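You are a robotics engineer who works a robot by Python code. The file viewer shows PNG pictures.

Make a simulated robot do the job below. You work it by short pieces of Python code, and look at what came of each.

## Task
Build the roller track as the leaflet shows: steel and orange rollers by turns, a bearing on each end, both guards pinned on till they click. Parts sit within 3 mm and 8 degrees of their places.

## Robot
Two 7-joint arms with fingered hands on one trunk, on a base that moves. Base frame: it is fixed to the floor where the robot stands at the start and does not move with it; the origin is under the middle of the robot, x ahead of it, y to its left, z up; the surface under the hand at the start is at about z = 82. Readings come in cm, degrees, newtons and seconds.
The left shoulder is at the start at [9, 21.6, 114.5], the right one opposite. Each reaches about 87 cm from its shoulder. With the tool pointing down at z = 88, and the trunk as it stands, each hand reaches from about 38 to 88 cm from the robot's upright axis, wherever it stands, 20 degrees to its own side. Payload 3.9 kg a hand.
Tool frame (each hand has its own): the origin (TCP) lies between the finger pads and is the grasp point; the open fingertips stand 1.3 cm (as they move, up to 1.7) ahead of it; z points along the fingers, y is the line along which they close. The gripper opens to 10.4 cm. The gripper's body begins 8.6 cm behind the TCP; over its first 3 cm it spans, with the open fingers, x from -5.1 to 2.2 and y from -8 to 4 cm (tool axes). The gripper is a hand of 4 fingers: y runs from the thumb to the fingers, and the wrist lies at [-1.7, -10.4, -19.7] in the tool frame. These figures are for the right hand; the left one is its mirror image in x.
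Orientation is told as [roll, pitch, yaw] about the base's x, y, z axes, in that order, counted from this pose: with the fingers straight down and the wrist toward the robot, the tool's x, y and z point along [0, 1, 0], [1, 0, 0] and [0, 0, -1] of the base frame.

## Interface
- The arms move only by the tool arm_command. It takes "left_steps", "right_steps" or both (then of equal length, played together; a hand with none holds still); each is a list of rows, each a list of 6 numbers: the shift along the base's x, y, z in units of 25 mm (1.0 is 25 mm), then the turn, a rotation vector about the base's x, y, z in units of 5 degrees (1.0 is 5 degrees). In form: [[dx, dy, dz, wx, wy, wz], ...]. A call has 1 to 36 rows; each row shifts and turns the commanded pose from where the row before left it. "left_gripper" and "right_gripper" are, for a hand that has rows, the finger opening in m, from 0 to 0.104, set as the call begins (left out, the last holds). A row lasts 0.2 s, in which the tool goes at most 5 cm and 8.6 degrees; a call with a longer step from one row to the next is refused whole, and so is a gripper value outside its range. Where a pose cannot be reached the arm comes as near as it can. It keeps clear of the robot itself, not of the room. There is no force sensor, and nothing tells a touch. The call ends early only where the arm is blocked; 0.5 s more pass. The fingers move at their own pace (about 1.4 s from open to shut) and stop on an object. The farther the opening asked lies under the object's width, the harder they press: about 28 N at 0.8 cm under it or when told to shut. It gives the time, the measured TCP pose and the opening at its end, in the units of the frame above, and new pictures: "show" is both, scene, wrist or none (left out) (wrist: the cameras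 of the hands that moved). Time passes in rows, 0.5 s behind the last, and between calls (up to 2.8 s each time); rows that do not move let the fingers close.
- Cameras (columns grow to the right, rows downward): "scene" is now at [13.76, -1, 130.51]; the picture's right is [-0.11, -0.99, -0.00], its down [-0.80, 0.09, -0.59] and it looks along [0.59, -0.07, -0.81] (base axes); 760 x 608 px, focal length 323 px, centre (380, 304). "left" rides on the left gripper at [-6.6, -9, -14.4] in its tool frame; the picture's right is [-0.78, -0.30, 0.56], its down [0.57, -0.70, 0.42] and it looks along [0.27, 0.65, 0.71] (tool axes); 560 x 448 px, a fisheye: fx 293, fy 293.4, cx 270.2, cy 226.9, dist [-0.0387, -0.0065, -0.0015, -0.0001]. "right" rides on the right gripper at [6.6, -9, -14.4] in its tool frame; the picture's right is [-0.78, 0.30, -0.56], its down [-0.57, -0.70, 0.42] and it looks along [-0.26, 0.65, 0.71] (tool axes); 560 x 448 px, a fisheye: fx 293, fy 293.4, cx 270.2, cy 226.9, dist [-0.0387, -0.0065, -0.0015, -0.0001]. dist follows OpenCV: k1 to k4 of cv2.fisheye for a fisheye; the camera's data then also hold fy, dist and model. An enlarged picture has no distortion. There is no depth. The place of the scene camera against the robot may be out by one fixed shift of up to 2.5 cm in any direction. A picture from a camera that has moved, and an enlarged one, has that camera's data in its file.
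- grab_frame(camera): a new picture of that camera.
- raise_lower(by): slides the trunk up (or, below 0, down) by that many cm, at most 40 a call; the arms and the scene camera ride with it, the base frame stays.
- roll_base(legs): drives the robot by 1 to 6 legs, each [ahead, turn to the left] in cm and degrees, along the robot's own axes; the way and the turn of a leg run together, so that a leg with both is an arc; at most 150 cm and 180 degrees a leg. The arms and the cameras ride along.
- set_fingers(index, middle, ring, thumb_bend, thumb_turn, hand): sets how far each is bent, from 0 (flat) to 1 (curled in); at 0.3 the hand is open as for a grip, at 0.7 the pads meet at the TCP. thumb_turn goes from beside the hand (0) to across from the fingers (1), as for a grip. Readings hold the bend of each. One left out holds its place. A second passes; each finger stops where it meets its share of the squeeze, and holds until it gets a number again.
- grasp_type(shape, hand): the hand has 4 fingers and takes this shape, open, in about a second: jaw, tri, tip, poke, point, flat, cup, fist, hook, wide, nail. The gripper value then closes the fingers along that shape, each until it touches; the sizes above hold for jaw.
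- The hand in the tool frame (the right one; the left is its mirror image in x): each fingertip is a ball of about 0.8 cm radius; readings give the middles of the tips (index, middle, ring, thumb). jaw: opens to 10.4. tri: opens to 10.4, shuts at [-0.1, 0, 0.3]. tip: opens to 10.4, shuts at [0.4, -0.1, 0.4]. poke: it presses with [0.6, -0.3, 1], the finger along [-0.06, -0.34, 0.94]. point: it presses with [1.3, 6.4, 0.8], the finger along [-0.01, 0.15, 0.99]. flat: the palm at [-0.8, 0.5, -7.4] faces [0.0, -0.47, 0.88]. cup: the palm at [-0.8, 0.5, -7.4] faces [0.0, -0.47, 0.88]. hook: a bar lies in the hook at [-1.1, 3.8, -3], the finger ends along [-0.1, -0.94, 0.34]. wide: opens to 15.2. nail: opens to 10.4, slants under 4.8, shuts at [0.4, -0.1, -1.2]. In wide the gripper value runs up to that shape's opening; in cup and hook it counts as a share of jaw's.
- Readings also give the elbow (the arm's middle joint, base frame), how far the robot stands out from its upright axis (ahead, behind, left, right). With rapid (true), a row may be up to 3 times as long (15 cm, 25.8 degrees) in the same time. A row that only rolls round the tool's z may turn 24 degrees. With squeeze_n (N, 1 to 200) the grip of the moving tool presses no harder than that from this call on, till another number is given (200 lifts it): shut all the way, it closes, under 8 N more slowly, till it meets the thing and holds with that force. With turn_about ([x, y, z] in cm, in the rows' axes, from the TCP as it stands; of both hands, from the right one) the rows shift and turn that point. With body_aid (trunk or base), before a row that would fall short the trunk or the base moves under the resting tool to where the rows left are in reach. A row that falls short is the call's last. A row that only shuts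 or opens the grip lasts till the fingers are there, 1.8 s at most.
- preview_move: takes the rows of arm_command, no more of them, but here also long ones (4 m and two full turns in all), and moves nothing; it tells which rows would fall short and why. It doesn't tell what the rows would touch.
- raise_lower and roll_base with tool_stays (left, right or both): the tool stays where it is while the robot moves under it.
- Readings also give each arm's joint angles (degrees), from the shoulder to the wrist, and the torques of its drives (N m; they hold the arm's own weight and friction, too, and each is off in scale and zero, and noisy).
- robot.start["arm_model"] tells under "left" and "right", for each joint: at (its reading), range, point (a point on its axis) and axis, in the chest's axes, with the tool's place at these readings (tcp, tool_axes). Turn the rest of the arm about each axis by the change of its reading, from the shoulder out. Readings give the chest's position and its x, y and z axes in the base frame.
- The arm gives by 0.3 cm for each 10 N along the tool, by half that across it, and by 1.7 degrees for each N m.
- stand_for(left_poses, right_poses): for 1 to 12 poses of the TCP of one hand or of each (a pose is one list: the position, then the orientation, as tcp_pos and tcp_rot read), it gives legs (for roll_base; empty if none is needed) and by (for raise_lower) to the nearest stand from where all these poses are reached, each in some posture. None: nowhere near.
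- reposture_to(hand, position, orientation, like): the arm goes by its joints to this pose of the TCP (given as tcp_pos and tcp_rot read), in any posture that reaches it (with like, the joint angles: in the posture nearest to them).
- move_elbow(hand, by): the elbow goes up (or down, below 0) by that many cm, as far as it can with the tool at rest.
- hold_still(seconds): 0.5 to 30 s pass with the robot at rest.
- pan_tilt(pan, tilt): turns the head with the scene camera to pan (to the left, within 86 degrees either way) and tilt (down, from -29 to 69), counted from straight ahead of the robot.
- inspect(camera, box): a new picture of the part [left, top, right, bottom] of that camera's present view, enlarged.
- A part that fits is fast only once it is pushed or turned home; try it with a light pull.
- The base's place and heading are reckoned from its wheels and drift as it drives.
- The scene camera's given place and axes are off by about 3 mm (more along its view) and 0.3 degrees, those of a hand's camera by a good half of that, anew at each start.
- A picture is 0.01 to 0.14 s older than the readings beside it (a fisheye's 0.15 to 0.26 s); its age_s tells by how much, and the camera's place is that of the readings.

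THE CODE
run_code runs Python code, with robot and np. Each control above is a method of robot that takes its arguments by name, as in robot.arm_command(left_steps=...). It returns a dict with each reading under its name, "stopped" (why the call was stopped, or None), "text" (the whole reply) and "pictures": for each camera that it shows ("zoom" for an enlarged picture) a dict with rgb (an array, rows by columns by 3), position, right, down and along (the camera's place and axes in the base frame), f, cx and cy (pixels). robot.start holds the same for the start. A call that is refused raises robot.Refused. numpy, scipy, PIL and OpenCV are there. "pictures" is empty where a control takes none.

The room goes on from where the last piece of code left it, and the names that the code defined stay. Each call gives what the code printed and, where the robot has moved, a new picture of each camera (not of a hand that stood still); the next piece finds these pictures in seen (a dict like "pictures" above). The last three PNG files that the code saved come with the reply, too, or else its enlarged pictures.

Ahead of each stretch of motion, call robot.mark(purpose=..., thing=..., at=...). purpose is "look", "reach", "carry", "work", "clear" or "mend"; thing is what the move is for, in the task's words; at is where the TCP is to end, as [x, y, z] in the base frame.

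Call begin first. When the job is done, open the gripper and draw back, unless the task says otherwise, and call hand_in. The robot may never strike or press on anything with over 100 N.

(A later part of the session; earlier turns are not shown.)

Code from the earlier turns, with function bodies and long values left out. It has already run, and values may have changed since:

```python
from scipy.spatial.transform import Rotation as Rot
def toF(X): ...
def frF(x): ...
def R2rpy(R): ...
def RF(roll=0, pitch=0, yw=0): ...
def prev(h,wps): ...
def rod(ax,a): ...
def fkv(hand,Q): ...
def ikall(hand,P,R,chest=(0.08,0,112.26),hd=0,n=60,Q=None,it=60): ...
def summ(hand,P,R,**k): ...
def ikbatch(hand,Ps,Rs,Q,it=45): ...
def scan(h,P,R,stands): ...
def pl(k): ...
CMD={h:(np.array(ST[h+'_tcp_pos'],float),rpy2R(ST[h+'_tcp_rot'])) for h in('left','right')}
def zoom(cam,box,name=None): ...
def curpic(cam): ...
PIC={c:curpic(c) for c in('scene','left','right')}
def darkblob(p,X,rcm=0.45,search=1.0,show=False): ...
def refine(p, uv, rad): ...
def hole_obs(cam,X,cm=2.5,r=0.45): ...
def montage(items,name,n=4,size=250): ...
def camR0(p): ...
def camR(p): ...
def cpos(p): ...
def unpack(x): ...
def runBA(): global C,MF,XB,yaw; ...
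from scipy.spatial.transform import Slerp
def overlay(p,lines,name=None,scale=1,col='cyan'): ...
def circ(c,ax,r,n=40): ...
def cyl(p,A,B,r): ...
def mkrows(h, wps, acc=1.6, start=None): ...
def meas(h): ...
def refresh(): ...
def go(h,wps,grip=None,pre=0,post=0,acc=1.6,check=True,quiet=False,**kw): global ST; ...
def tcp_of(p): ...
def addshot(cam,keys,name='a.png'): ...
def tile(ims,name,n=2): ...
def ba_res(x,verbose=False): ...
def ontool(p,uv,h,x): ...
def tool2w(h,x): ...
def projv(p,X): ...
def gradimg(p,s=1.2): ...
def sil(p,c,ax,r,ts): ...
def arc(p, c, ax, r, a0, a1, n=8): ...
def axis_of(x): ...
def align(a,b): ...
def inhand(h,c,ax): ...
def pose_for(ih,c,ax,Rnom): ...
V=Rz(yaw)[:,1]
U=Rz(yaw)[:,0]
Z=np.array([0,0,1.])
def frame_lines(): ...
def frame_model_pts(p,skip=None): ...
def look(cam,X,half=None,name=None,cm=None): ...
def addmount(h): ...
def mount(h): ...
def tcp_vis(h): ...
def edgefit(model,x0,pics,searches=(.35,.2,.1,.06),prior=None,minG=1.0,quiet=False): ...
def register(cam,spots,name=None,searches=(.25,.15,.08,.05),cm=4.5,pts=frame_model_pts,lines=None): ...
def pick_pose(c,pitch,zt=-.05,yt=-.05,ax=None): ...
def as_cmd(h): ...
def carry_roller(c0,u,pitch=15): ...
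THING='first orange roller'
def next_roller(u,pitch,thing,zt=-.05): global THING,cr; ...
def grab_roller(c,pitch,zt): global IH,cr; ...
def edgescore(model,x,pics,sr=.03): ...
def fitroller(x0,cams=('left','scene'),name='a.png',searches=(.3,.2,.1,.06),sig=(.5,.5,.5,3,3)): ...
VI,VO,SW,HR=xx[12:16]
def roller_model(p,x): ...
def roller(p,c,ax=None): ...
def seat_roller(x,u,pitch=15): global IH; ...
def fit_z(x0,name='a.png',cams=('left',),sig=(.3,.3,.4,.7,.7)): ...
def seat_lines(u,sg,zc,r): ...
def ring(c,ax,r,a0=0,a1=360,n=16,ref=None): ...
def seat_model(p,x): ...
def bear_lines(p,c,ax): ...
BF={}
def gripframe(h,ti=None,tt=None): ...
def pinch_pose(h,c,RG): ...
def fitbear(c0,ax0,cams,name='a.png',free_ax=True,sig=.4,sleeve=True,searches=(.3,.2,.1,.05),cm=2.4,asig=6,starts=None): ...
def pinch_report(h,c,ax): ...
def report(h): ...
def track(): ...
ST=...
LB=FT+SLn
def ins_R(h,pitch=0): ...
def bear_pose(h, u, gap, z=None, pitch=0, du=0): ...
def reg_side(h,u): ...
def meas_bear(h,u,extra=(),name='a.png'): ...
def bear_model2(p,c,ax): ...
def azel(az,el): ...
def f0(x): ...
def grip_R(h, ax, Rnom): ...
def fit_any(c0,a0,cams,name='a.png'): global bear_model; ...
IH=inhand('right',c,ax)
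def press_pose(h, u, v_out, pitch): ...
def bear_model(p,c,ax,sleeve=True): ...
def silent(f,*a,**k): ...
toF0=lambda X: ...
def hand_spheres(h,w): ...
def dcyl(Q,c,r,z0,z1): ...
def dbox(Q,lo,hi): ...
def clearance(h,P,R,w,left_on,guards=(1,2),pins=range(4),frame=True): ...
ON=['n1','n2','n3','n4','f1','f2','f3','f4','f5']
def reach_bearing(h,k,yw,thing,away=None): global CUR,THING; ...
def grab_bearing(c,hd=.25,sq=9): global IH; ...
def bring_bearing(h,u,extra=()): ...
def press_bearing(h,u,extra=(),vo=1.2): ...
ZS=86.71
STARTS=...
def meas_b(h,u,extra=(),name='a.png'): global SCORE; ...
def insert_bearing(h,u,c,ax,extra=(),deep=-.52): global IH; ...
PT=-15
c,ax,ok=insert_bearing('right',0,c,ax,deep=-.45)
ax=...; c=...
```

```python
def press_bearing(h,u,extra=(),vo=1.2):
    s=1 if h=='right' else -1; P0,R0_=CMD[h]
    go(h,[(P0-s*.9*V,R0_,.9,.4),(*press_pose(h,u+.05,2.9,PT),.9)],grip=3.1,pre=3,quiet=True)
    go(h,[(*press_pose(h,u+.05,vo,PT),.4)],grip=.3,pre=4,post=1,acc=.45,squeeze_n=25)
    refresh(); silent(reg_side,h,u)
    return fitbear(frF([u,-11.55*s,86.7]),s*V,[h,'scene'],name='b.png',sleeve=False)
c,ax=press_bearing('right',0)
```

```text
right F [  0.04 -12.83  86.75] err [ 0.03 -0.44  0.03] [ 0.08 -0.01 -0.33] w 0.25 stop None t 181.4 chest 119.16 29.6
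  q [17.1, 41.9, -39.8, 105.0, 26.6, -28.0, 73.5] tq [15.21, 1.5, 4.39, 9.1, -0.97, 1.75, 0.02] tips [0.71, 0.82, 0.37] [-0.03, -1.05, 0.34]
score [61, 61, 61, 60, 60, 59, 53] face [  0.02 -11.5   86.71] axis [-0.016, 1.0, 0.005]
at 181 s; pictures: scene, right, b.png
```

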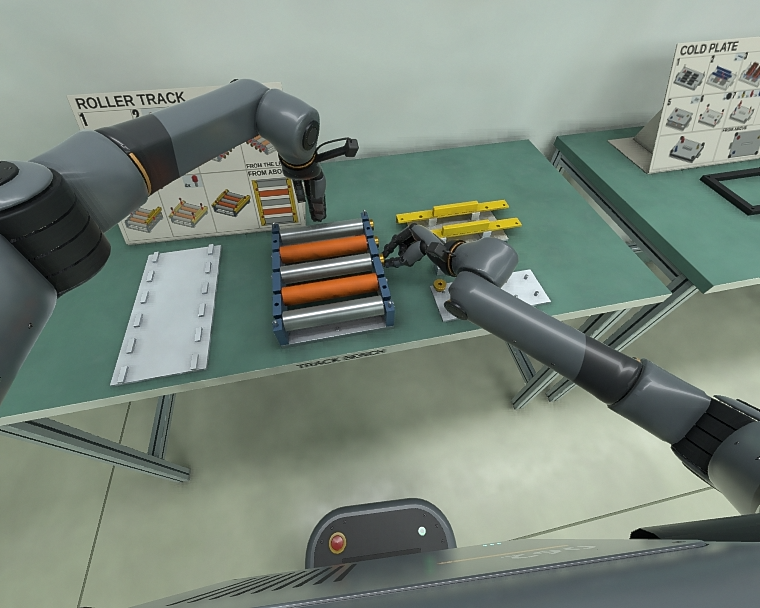

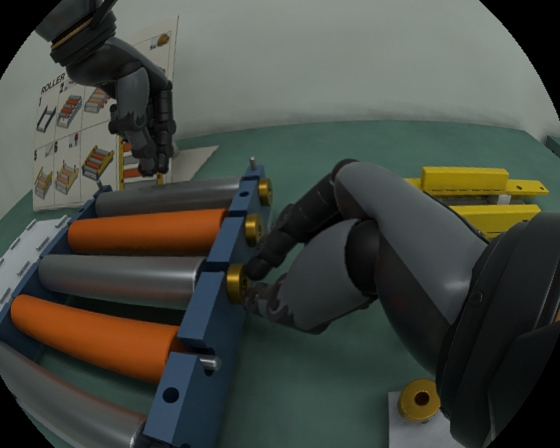

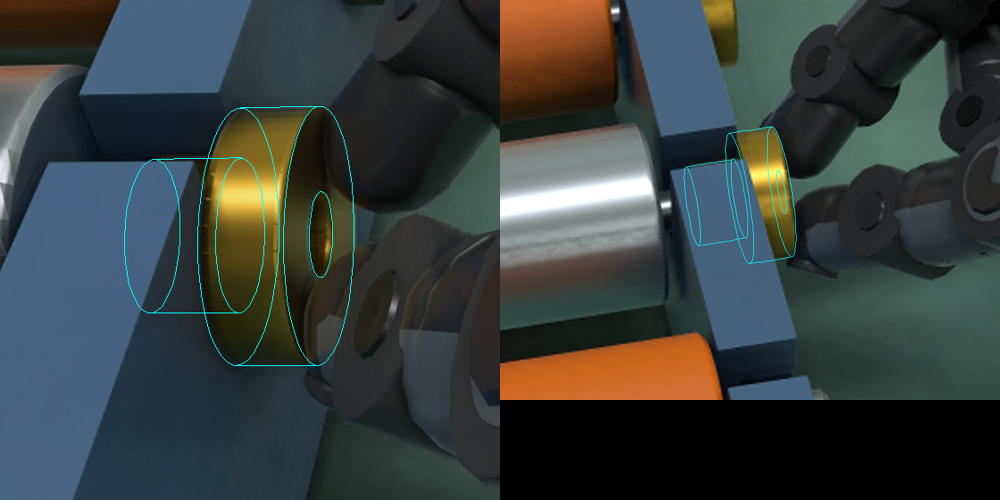

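```python
def blend(c,k): f=toF(c); return frF([.7*f[0]+.3*BF[k][0],.7*f[1]+.3*BF[k][1],.5*f[2]+.5*84.36])
c=reach_bearing('right','f4',20,'fourth right bearing')
if np.abs(toF(c)-BF['f4']).max()<.3: c,ax=grab_bearing(blend(c,'f4'),hd=.21)
```

```text
right F [ -7.01 -35.2   86.37] err [-0.03 -0.06  0.01] [ 0.08 -0.13  0.19] w 3.37 stop None t 185.9 chest 118.97 29.6
  q [23.6, 67.4, -60.9, 116.7, -14.5, -69.0, 53.8] tq [12.54, 6.31, 6.51, 4.64, -1.64, -0.1, 0.04] tips [0.93, 2.46, 0.42] [0.01, -2.54, 0.27]
score [63, 63, 63, 63, 63, 63, 63] face [ -7.03 -35.27  84.3 ] axis [-0.0, 0.0, -1.0]
vs known [-0.06 -0.19 -0.05]
right F [ -6.97 -35.31  84.68] err [ 0.05 -0.04  0.  ] [ 0.2  -0.21  0.31] w 1.97 stop None t 188.5 chest 118.97 29.6
  q [22.7, 66.2, -61.6, 114.2, -16.5, -67.6, 55.0] tq [13.13, 5.94, 6.3, 4.65, -1.83, -0.21, 0.02] tips [0.75, 1.59, 0.4] [-0.1, -1.78, 0.15]
score [52, 52, 52, 52, 52, 52, 51] face [ -6.9  -35.16  84.42] axis [-0.035, -0.048, -0.998]
depth of tips 0.17 0.2 mid off (F) [-0.11 -0.06 -0.3 ] axis in tool [ 0.65 -0.23  0.73] face in tool [0.26 0.1  0.14]
at 189 s; pictures: scene, right, a.png
```

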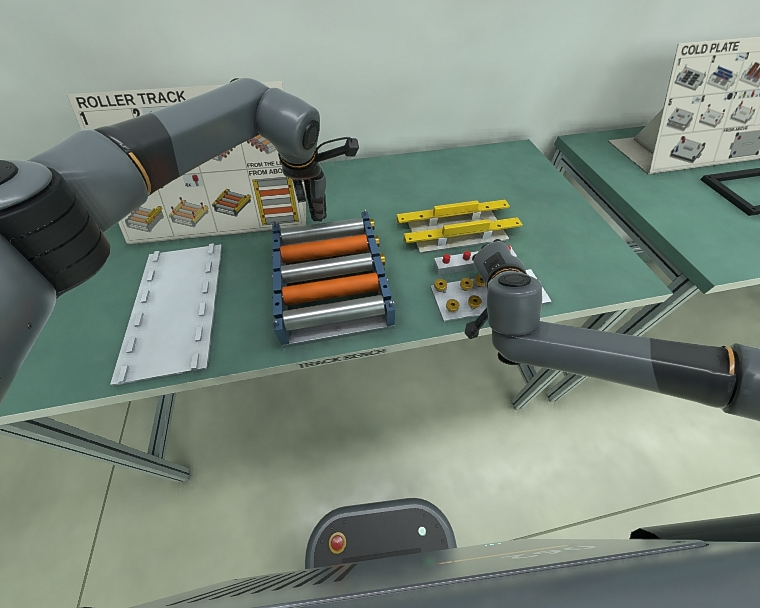

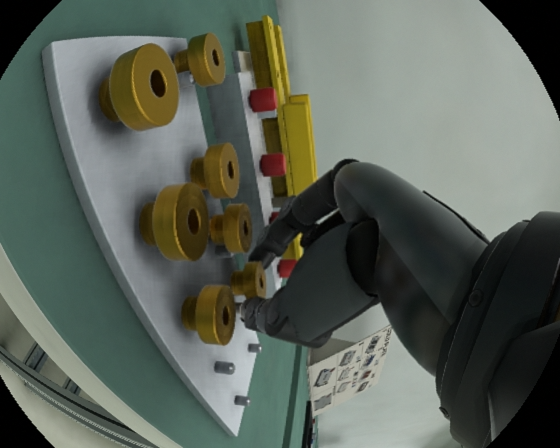

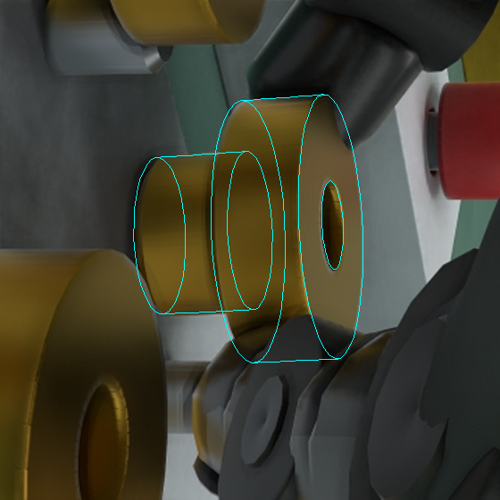

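```python
PT=-10
c,ax=bring_bearing('right',-5.6)
```

```text
clear (2.16, 'f1', 61)
right F [ -5.74 -13.87  86.72] err [-0.   -0.18  0.12] [-0.17  0.05  0.03] w 1.97 stop None t 193.8 chest 119.0 29.6
  q [8.2, 47.5, -37.5, 116.2, 24.6, -31.5, 80.2] tq [12.07, 3.95, 5.75, 7.5, -1.62, 1.06, 0.0] tips [0.75, 1.59, 0.4] [-0.07, -1.84, 0.31]
score [89, 89, 89, 89, 89, 88, 88, 88, 88, 88, 88, 88, 59] face [ -5.64 -13.51  86.83] axis [0.022, 1.0, -0.008]
SLEEVE END du -0.00 dz 0.10 gap 1.02 inhand (array([ 0.29,  0.06, -0.  ]), array([ 0.65, -0.21,  0.74])) reg [0.1  0.16 0.01 0.07 0.05 0.01]
at 194 s; pictures: scene, right, a.png
```

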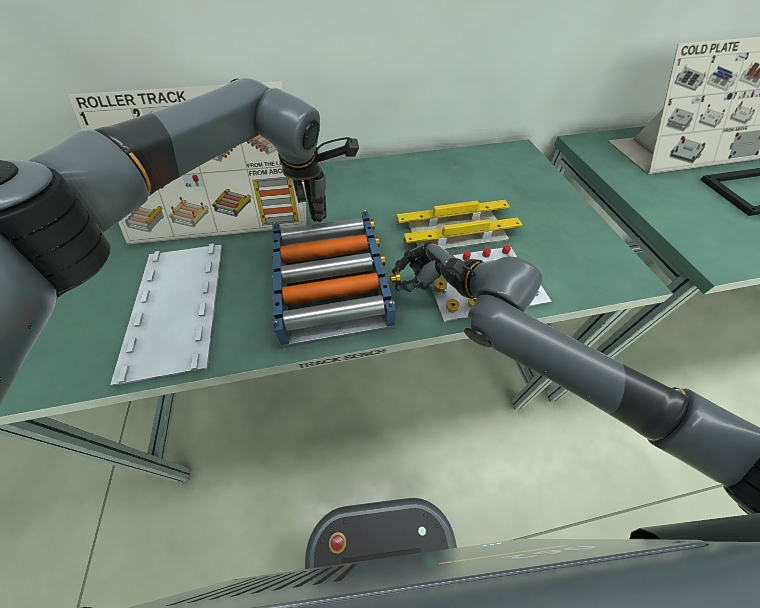

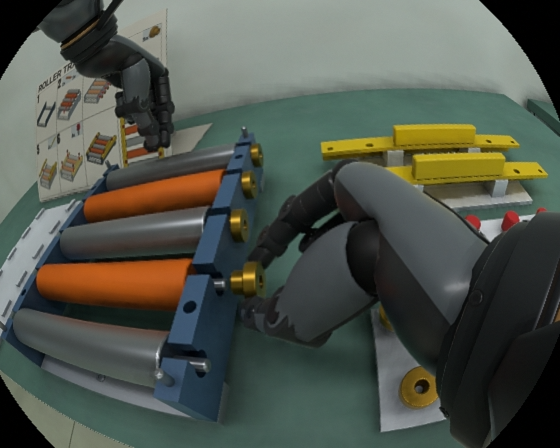

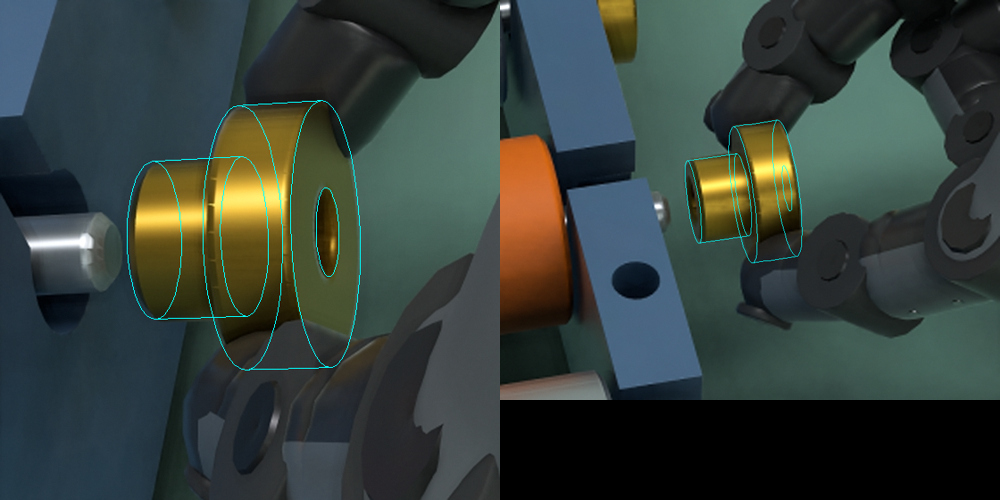

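```python
c,ax,ok=insert_bearing('right',-5.6,c,ax,deep=-.52)
if ok: c,ax=press_bearing('right',-5.6)
```

```text
clear (2.32, 'f1', 58)
right F [ -5.77 -12.2   86.6 ] err [-0.07 -0.05  0.1 ] [-0.14 -0.02 -0.31] w 1.96 stop None t 195.5 chest 119.0 29.6
  q [9.3, 45.8, -38.7, 115.6, 24.3, -31.9, 79.8] tq [13.64, 3.27, 5.12, 8.06, -1.29, 1.58, 0.04] tips [0.75, 1.59, 0.4] [-0.18, -1.74, 0.22]
score [72, 71, 71, 71, 70, 70, 70, 70, 69, 68, 65, 49, 43] face [ -5.53 -12.08  86.72] axis [-0.031, 1.0, -0.008]
SLEEVE END du 0.01 dz 0.00 gap -0.41 inhand (array([ 0.23,  0.16, -0.07]), array([ 0.64, -0.24,  0.73])) reg [-0.    0.13  0.13  0.01  0.01  0.1 ]
right F [ -5.59 -12.89  86.97] err [ 0.   -0.5   0.25] [-0.06  0.21 -0.33] w 0.48 stop None t 201.5 chest 119.0 29.6
  q [11.2, 47.6, -39.3, 116.0, 25.9, -33.6, 78.5] tq [13.04, 1.45, 3.74, 8.85, -0.7, 1.81, 0.04] tips [0.78, 0.8, 0.46] [-0.08, -0.99, 0.19]
score [57, 57, 57, 57, 56, 53, 48] face [ -5.57 -11.53  86.69] axis [0.001, 1.0, -0.008]
at 202 s; pictures: scene, right, a.png, b.png
```

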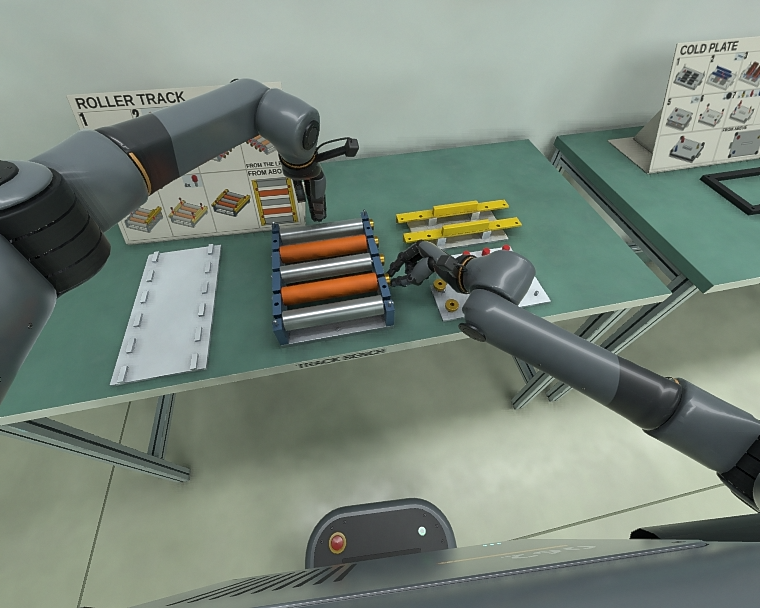

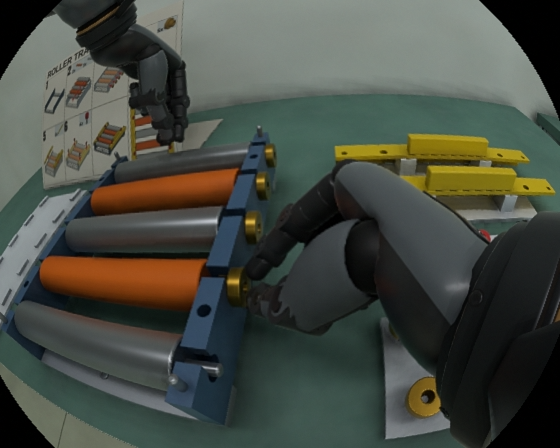

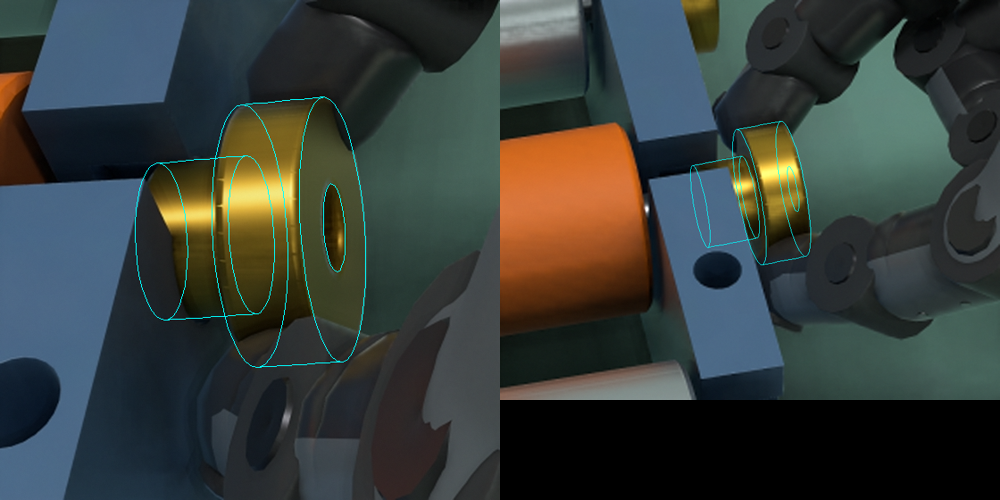

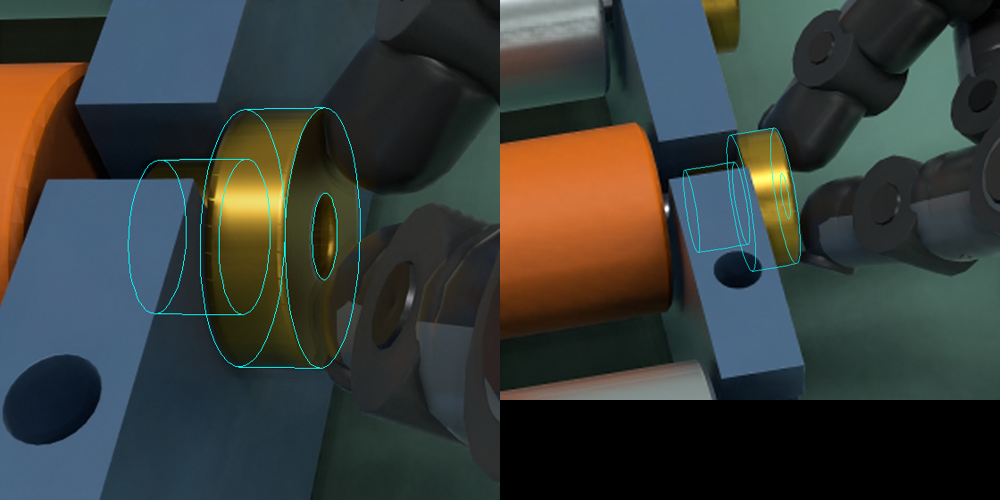

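```python
print(ON)
for k in('f3','n3'):
    on=[o for o in ON if o!=k]; print(k,[(yw,clearance('right',*pinch_pose('right',frF(BF[k])-.21*Z,RF(-45,0,yw)),3.4,on)) for yw in(0,10,20,30,40,50)])
on=[o for o in ON if o!='f3']
for k in('n1','n2','n3','f1','f2'):
    on.remove(k); print(k,[(yw,clearance('left',*pinch_pose('left',frF(BF[k])-.21*Z,RF(45,0,yw)),3.4,on)) for yw in(-135,-125,-115,-105,-90,-75,-60)])
ch=ST['chest position']
for k,yw in(('n1',-125),('n2',-115),('n3',-105),('n3',-125),('f1',-110),('f2',-105),('f2',-80)):
    o=summ('left',*pinch_pose('left',frF(BF[k]),RF(45,0,yw)),chest=ch,hd=-1.3)
    print(k,yw,' | '.join(f"{s} m{v[0]:.0f} {np.round(v[1]).astype(int)} el{np.round(v[2]).astype(int)}" for s,v in sorted(o.items())))
for u in(-11.2,11.2):
    o=summ('left',frF([u,12.5,ZS]),ins_R('left',-10),chest=ch,hd=-1.3)
    print(u,' | '.join(f"{s} m{v[0]:.0f} {np.round(v[1]).astype(int)} el{np.round(v[2]).astype(int)}" for s,v in sorted(o.items())))
```

```text
['n1', 'n2', 'n3', 'f1', 'f2', 'f3']
f3 [(0, (0.22, 'n3', 18)), (10, (0.14, 'n3', 27)), (20, (-0.18, 'n3', 28)), (30, (-0.33, 'n3', 28)), (40, (-0.32, 'n3', 29)), (50, (-0.13, 'n3', 29))]
n3 [(0, (-0.13, 'f3', 4)), (10, (-0.08, 'f3', 4)), (20, (0.15, 'f3', 4)), (30, (0.39, 'table', 18)), (40, (0.39, 'table', 18)), (50, (0.18, 'n2', 5))]
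n1 [(-135, (0.39, 'table', 18)), (-125, (0.39, 'table', 18)), (-115, (0.39, 'table', 18)), (-105, (0.05, 'n2', 2)), (-90, (-0.36, 'n2', 3)), (-75, (-0.39, 'n2', 3)), (-60, (-0.13, 'n2', 4))]
n2 [(-135, (0.39, 'table', 18)), (-125, (0.39, 'table', 18)), (-115, (0.39, 'table', 18)), (-105, (0.03, 'n3', 2)), (-90, (-0.36, 'n3', 3)), (-75, (-0.38, 'n3', 3)), (-60, (-0.11, 'n3', 4))]
n3 [(-135, (0.39, 'table', 18)), (-125, (0.39, 'table', 18)), (-115, (0.39, 'table', 18)), (-105, (0.39, 'table', 18)), (-90, (0.39, 'table', 18)), (-75, (0.39, 'table', 18)), (-60, (0.39, 'table', 18))]
f1 [(-135, (-1.99, 'frame', 66)), (-125, (-0.9, 'frame', 66)), (-115, (0.39, 'table', 18)), (-105, (0.34, 'f2', 4)), (-90, (0.03, 'f2', 5)), (-75, (0.11, 'f2', 5)), (-60, (0.39, 'table', 18))]
f2 [(-135, (-1.99, 'frame', 66)), (-125, (0.11, 'frame', 67)), (-115, (0.39, 'table', 18)), (-105, (0.39, 'table', 18)), (-90, (0.39, 'table', 18)), (-75, (0.39, 'table', 18)), (-60, (0.39, 'table', 18))]
n1 -125 + m55 [ 64  32 -89  85 -74   4  93] el[ 25  18 109] | - m52 [ 64  32 -95  91 -29  -4  49] el[ 25  18 109]
n2 -115 + m29 [  40   14  -55   83 -135   30  125] el[18 13 98] | - m45 [ 65  22 -96  89 -14 -21  41] el[ 25  13 108]
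n3 -105 + m2 [  36    0  -50   79 -162   36  141] el[16  6 97] | - m34 [  72   11 -101   81  -10  -33   50] el[ 26   7 109]
n3 -125 + m38 [ 71  15 -94  69 -58   1  86] el[ 26   9 110] | - m38 [ 66  15 -94  79  -2  -9  26] el[ 25  10 108]
f1 -110 + m35 [  42   22  -55   83 -129   27  125] el[ 19  16 100] | - m53 [ 64  30 -94  89 -16 -18  43] el[ 25  17 109]
f2 -105 + m15 [  38    8  -48   79 -149   33  134] el[17 10 97] | - m42 [  72   19 -102   82  -15  -26   56] el[ 27  11 111]
f2 -80 + m14 [ 108   -4 -115   74 -150   48 -107] el[ 24  -5 124] | - m31 [  71    8 -100   81   -3  -57   55] el[ 25   6 109]
-11.2 + m26 [ -17   48   -5  118 -123   32 -138] el[ -8  32 100] | - m20 [ -2  78 -44 124 -22 -19 141] el[ -1  39 111]
11.2 + m21 [  90   58 -123   89  143   16   29] el[ 23  26 125] | - m57 [ 44  61 -69  87  23 -10 112] el[ 15  32 110]
at 202 s; pictures: none, as the robot has not moved
```

```python
c=reach_bearing('right','f3',3,'fifth right bearing')
if np.abs(toF(c)-BF['f3']).max()<.3: c,ax=grab_bearing(blend(c,'f3'),hd=.21)
```

```text
right F [ -7.4  -30.91  86.56] err [-0.05 -0.08  0.2 ] [ 0.04 -0.15  0.09] w 3.76 stop None t 206.1 chest 119.15 29.6
  q [39.1, 55.6, -73.6, 112.6, -5.4, -95.2, 62.8] tq [15.29, 5.14, 6.65, 4.48, -1.93, -0.28, 0.04] tips [0.9, 2.52, 0.44] [0.0, -2.68, 0.26]
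score [47, 47, 47, 47, 47, 47, 18] face [ -7.46 -30.9   84.19] axis [-0.0, 0.0, -1.0]
vs known [-0.15 -0.12 -0.16]
right F [ -7.42 -31.13  84.78] err [ 0.03 -0.21  0.16] [-0.07 -0.24 -0.03] w 2.06 stop None t 208.9 chest 119.15 29.6
  q [38.0, 54.6, -74.5, 110.4, -6.8, -93.9, 64.0] tq [15.53, 4.51, 6.06, 4.16, -2.1, -0.4, 0.02] tips [0.82, 1.68, 0.45] [-0.06, -1.87, 0.31]
score [38, 38, 37, 37, 36, 36, 35] face [ -7.21 -30.88  84.17] axis [-0.063, -0.037, -0.997]
depth of tips 0.02 0.21 mid off (F) [-0.21  0.02 -0.11] axis in tool [ 0.64 -0.24  0.73] face in tool [0.38 0.15 0.31]
at 209 s; pictures: scene, right, a.png
```

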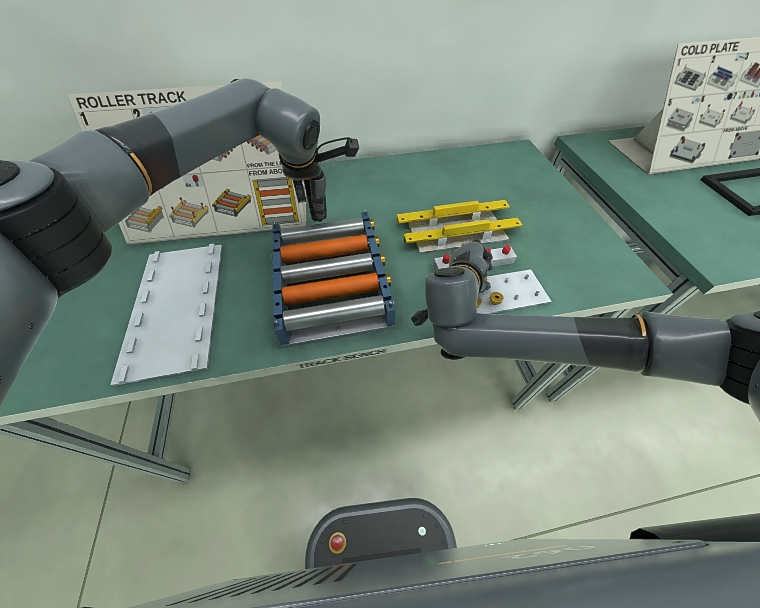

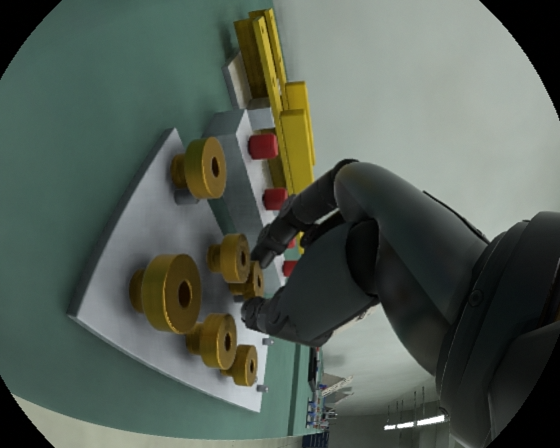

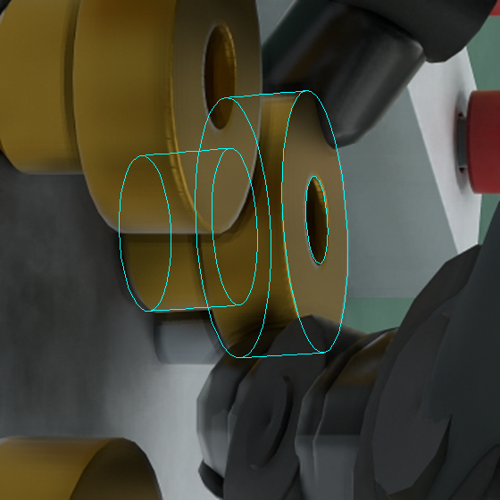

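```python
P0,R0_=CMD['right']
go('right',[(P0-.22*Z,R0_,.15)],grip=0,pre=2,post=1,squeeze_n=2,acc=.3,quiet=True)
go('right',[],grip=0,post=3,squeeze_n=9)
refresh(); as_cmd('right'); c,ax=fitbear(c,-Z,['right'],asig=3); pinch_report('right',c,ax); IH=inhand('right',c,ax)
```

```text
right F [ -7.5  -31.06  84.66] err [-0.05 -0.14  0.26] [-0.07 -0.24 -0.03] w 1.9 stop None t 211.2 chest 119.15 29.6
  q [37.8, 54.4, -74.6, 110.1, -7.1, -93.7, 64.3] tq [14.78, 4.66, 5.68, 3.94, -1.69, -0.31, 0.05] tips [0.84, 1.75, 0.4] [-0.07, -1.76, 0.24]
score [35, 35, 35, 35, 34, 34, 34] face [ -7.16 -30.93  84.17] axis [-0.037, -0.009, -0.999]
depth of tips 0.24 0.29 mid off (F) [-0.26  0.07 -0.32] axis in tool [ 0.67 -0.22  0.71] face in tool [0.21 0.25 0.19]
at 211 s; pictures: scene, a.png
```

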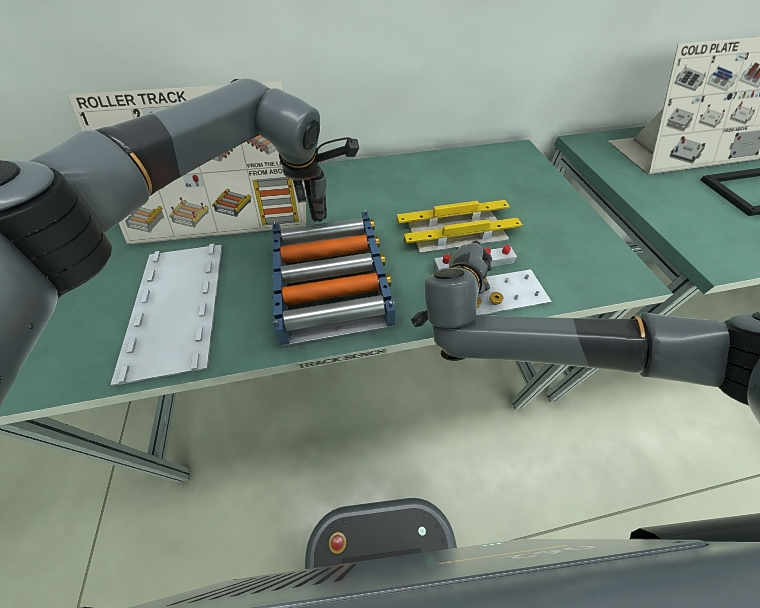

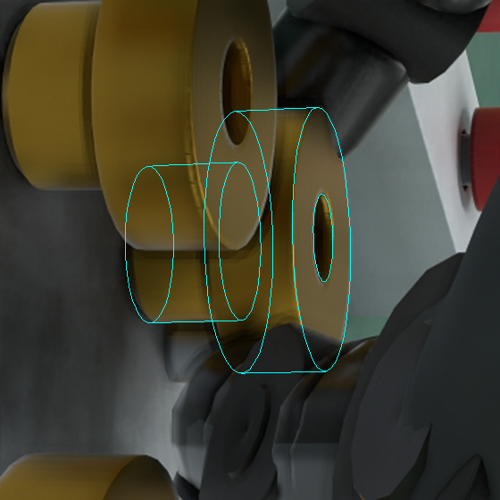

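```python
PT=-8
c,ax=bring_bearing('right',-11.2)
```

```text
clear (2.69, 'n1', 58)
right F [-11.62 -13.57  86.77] err [-0.14  0.1   0.08] [ 0.14 -0.25 -0.16] w 1.89 stop None t 216.5 chest 119.2 29.6
  q [1.4, 54.7, -39.2, 125.6, 16.6, -32.0, 88.8] tq [9.4, 4.49, 5.51, 7.73, -1.55, 0.98, -0.02] tips [0.77, 1.53, 0.38] [-0.01, -1.8, 0.31]
score [86, 86, 86, 86, 86, 86, 86, 86, 86, 86, 64, 63, 63] face [-11.25 -13.34  86.9 ] axis [0.02, 1.0, -0.02]
SLEEVE END du -0.02 dz 0.15 gap 0.85 inhand (array([0.4 , 0.15, 0.12]), array([ 0.66, -0.2 ,  0.73])) reg [0.06 0.04 0.14 0.09 0.03 0.1 ]
at 217 s; pictures: scene, right, a.png
```

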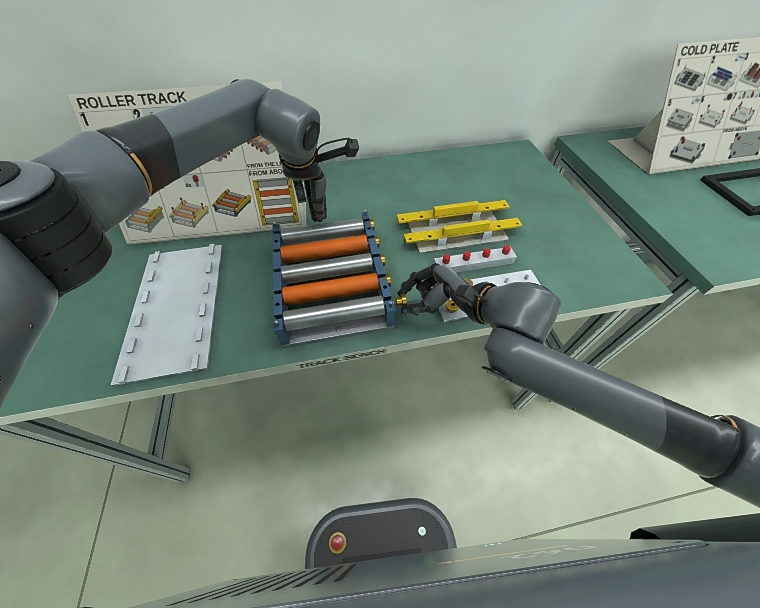

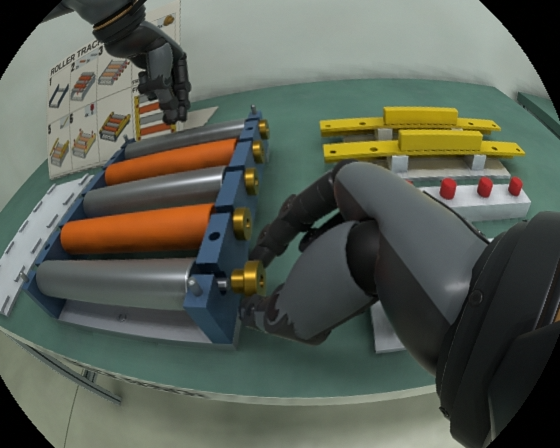

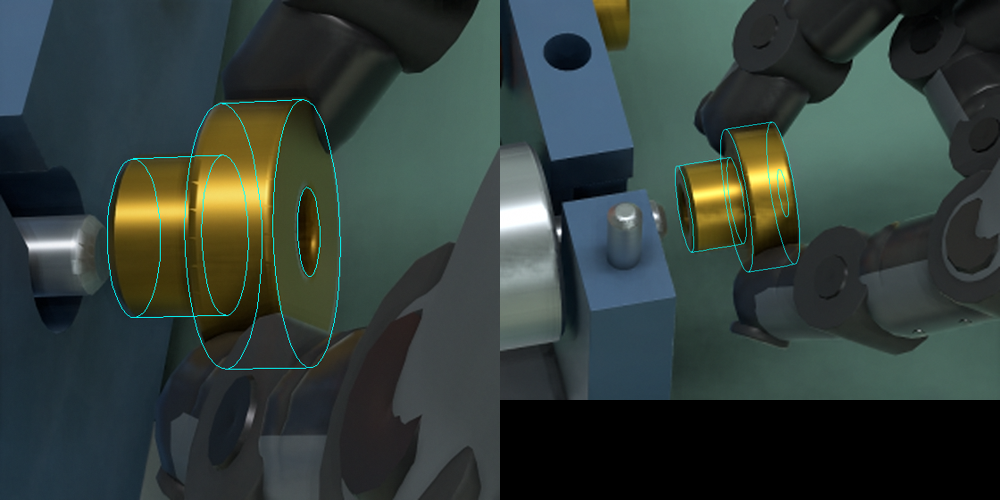

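```python
c,ax,ok=insert_bearing('right',-11.2,c,ax,deep=-.5)
if ok: c,ax=press_bearing('right',-11.2)
```

```text
clear (2.62, 'table', 59)
right F [-11.57 -12.47  86.64] err [-0.14 -0.15  0.13] [-0.11  0.2   0.08] w 1.89 stop None t 218.2 chest 119.2 29.6
  q [2.9, 53.8, -40.6, 124.9, 17.9, -31.7, 88.0] tq [10.45, 3.54, 5.22, 7.19, -1.54, 1.14, 0.02] tips [0.77, 1.53, 0.38] [-0.01, -1.8, 0.31]
score [64, 64, 63, 63, 63, 63, 63, 63, 63, 63, 52, 43, 37] face [-11.23 -12.11  86.69] axis [-0.027, 0.999, 0.045]
SLEEVE END du -0.08 dz 0.06 gap -0.38 inhand (array([0.3 , 0.16, 0.05]), array([ 0.69, -0.23,  0.69])) reg [0.08 0.12 0.22 0.08 0.03 0.09]
right F [-11.19 -12.9   86.78] err [-0.   -0.51  0.06] [-0.32  0.09 -0.13] w 0.3 stop None t 223.8 chest 119.2 29.6
  q [4.5, 55.1, -40.9, 125.2, 19.2, -33.0, 86.8] tq [10.88, 2.69, 4.07, 9.4, -1.1, 2.01, 0.11] tips [0.66, 0.78, 0.38] [-0.06, -1.0, 0.25]
score [60, 60, 60, 60, 59, 51, 50] face [-11.23 -11.5   86.68] axis [-0.011, 1.0, 0.011]
at 224 s; pictures: scene, right, a.png, b.png
```

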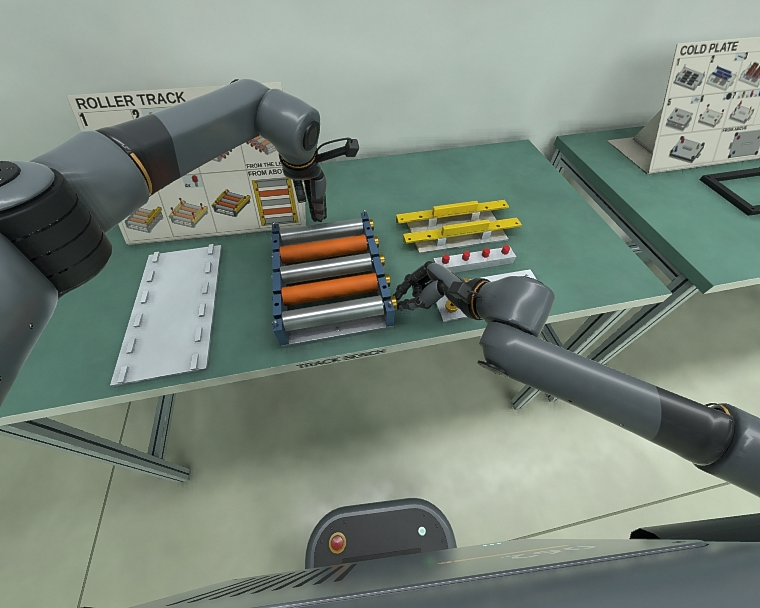

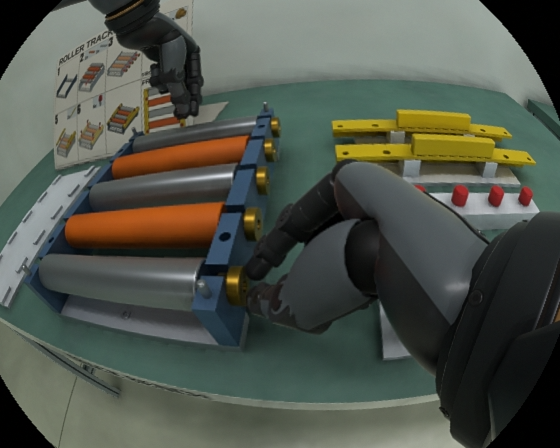

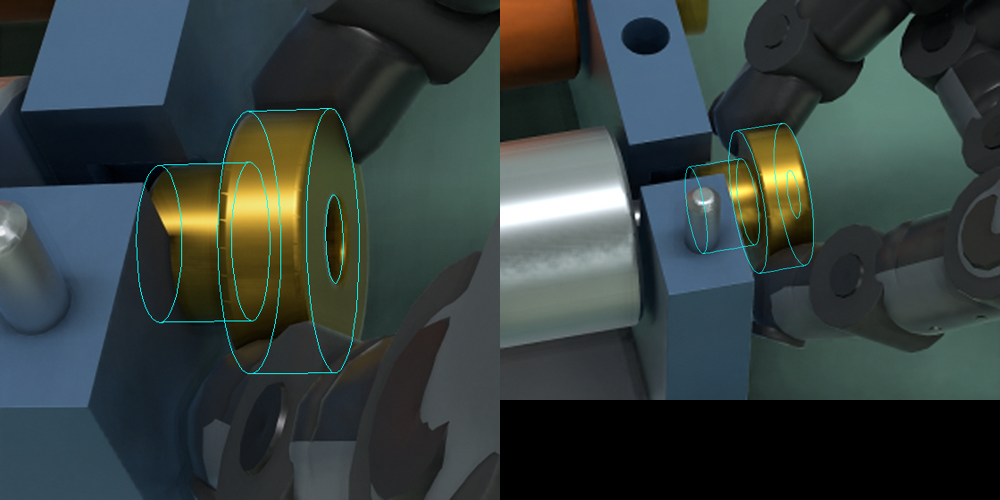

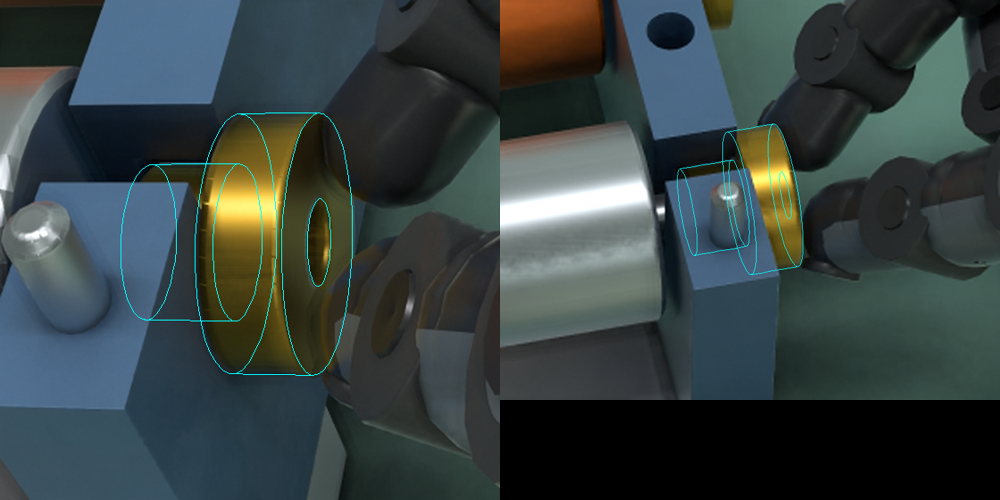

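```python
refresh()
```

```text
at 224 s; pictures: none, as the robot has not moved
```

```python
from PIL import Image
Image.fromarray(PIC['scene']['rgb']).resize((1140,912)).save('s.png')
print(CMD, PT, ON, BF)
```

```text
{'left': (array([61.06, -6.19, 90.78]), array([[-0.07,  0.97, -0.22],
       [ 1.  ,  0.07, -0.01],
       [ 0.  , -0.22, -0.97]])), 'right': (array([ 39.4 , -20.03,  86.72]), array([[ 0.07,  0.99,  0.09],
       [ 0.69, -0.11,  0.71],
       [ 0.72,  0.01, -0.69]]))} -8 ['n1', 'n2', 'n3', 'f1', 'f2'] {'n1': array([-12.26, -22.78,  84.35]), 'n2': array([-12.25, -27.39,  84.35]), 'n3': array([-12.29, -32.01,  84.35]), 'n4': array([-12.3 , -36.6 ,  84.35]), 'n5': array([-13.3 , -42.06,  84.35]), 'f1': array([ -6.81, -22.06,  84.35]), 'f2': array([ -7.66, -27.38,  84.35]), 'f3': array([ -7.31, -30.78,  84.35]), 'f4': array([ -6.97, -35.08,  84.35]), 'f5': array([ -7.47, -42.14,  84.35])}
at 224 s; pictures: s.png
```

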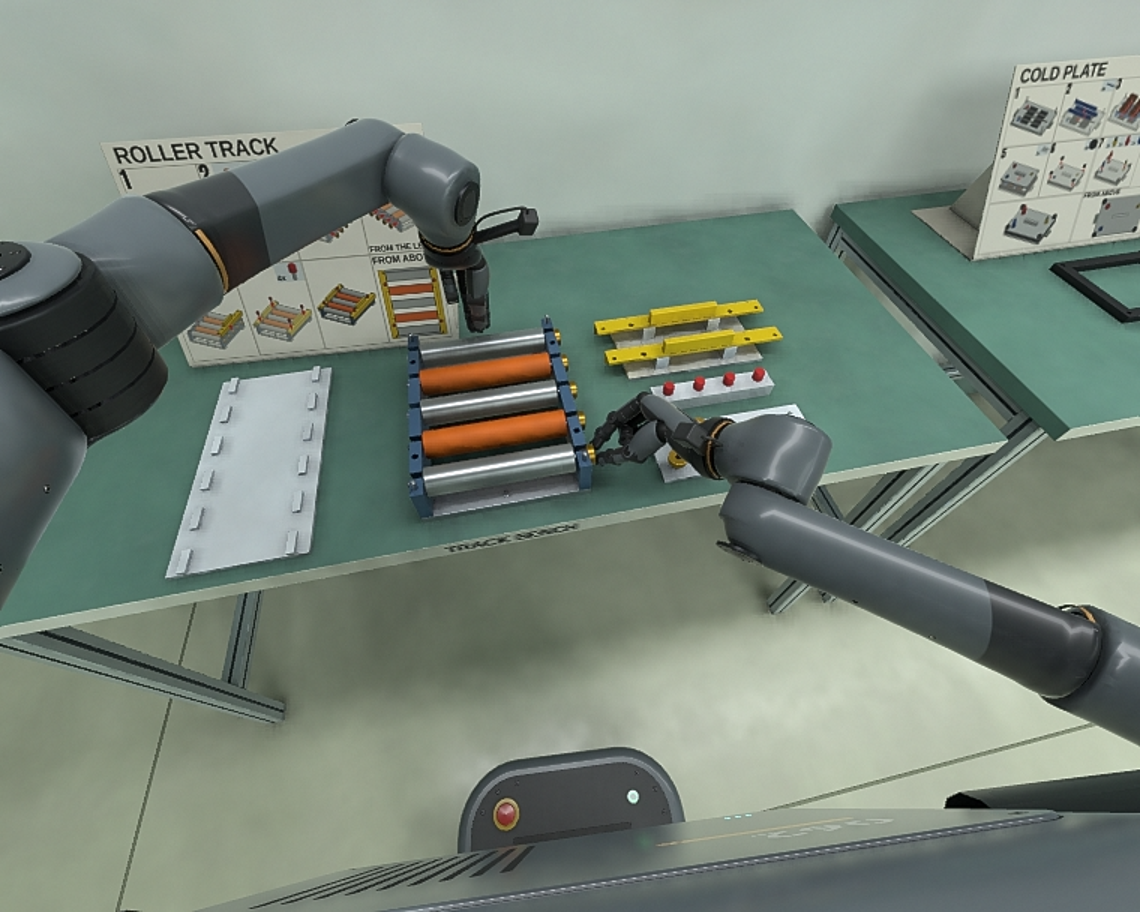

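```python
P0,R0_=CMD['right']
away=[(P0-1.4*V+.3*Z,R0_),(P0-2.2*V+6.5*Z,R0_)]
def chain(h,keys,step=6.,ang=15.):
    out=[];P,R=CMD[h]
    for P2,R2 in keys:
        n=max(1,int(np.ceil(max(np.linalg.norm(P2-P)/step,np.degrees(Rot.from_matrix(R2@R.T).magnitude())/ang))))
        sl=Slerp([0,1],Rot.from_matrix([R,R2]))
        for i in range(1,n+1): out.append((P+(P2-P)*i/n,sl(i/n).as_matrix()))
        P,R=P2,R2
    return out
for gu in (6.0,13.0):
  for side,yw in((-1,-90),(1,90)):
    keys=away+[(frF([gu,-31.9,97]),RF(0,0,0)),(frF([gu,-31.9,86.5]),RF(0,0,0)),(frF([gu,-31.9,96]),RF(0,0,0)),(frF([0,9.5*side,96]),RF(0,0,yw)),(frF([0,9.5*side,90]),RF(0,0,yw))]
    r=prev('right',chain('right',keys,12,25)); print(gu,side,r['text'][:600])
print(ST['right_joint angles'],[j['range'] for j in robot.start['arm_model']['right']['joints']] if 'joints' in robot.start['arm_model']['right'] else robot.start['arm_model']['right'].keys())
```

```text
6.0 -1 right hand would fall short: row 11, 12 (row 11: the arm would meet the other arm; short by 5.9 cm and 23.0 degrees; the last pose is in reach with the trunk moved by 5.0 cm; with body_aid the robot looks for a place from which the rows are in reach)
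right fingertips at the last pose, as now bent (base frame): [[51.0, -17.2, 89.7], [49.2, -16.2, 94.7], [47.2, -15.9, 95.5], [50.1, -15.5, 89.8]]
6.0 1 right hand would fall short: row 11, 12 (row 11: the arm would meet the other arm; short by 7.3 cm and 16.0 degrees; the last pose is in reach with the trunk moved by 10.0 cm; with body_aid the robot looks for a place from which the rows are in reach)
right fingertips at the last pose, as now bent (base frame): [[48.2, 3.3, 89.7], [50.1, 2.3, 94.7], [52.0, 2.0, 95.5], [49.1, 1.5, 89.8]]
13.0 -1 right hand would fall short: row 10, 11, 12 (row 10: the arm would meet the other arm; short by 1.6 cm and 5.0 degrees; the last pose is in reach with the trunk moved by 5.0 cm; with body_aid the robot looks for a place from which the rows are in reach)
right fingertips at the last pose, as now bent (base frame): [[51.0, -17.2, 89.7], [49.2, -16.2, 94.7], [47.2, -16.0, 95.5], [50.1, -15.5, 89.8]]
13.0 1 right hand would fall short: row 11, 12 (row 11: the arm would meet the other arm; short by 9.9 cm and 21.0 degrees; the last pose is in reach with the trunk moved by 5.0 cm; with body_aid the robot looks for a place from which the rows are in reach)
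right fingertips at the last pose, as now bent (base frame): [[48.2, 3.3, 89.7], [50.0, 2.3, 94.7], [52.0, 2.0, 95.5], [49.1, 1.5, 89.8]]
[4.5, 55.1, -40.9, 125.2, 19.2, -33.0, 86.8] dict_keys(['at', 'range', 'point', 'axis', 'slides', 'tcp', 'tool_axes'])
at 224 s; pictures: scene
```

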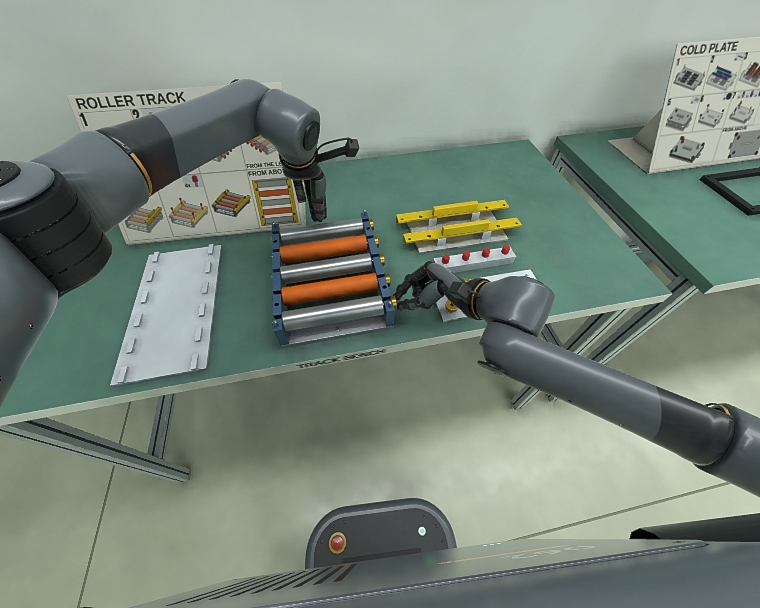

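```python
P0,R0_=CMD['right']; Ph=frF([5.8,-31.9,98])
robot.mark(purpose='clear',thing='bearing on the right rail',at=Ph.tolist())
go('right',[(P0-1.4*V+.3*Z,R0_,1.2,.8),(P0-2.4*V+7*Z,R0_,3,4),(Ph,RF(0,0,0),4.3)],grip=3.5,post=2,acc=1.3)
refresh(); addmount('right')
```

```text
right F [  5.68 -31.83  98.04] err [-0.12  0.07  0.04] [-0.1  -0.3  -0.09] w 3.7 stop None t 226.7 chest 119.01 29.6
  q [53.5, 64.7, -51.3, 97.7, 56.7, -61.7, 41.7] tq [20.04, 6.35, 7.92, 2.05, -1.84, 0.61, 0.05] tips [0.86, 2.45, 0.45] [0.01, -2.65, 0.36]
at 227 s; pictures: scene, right
```

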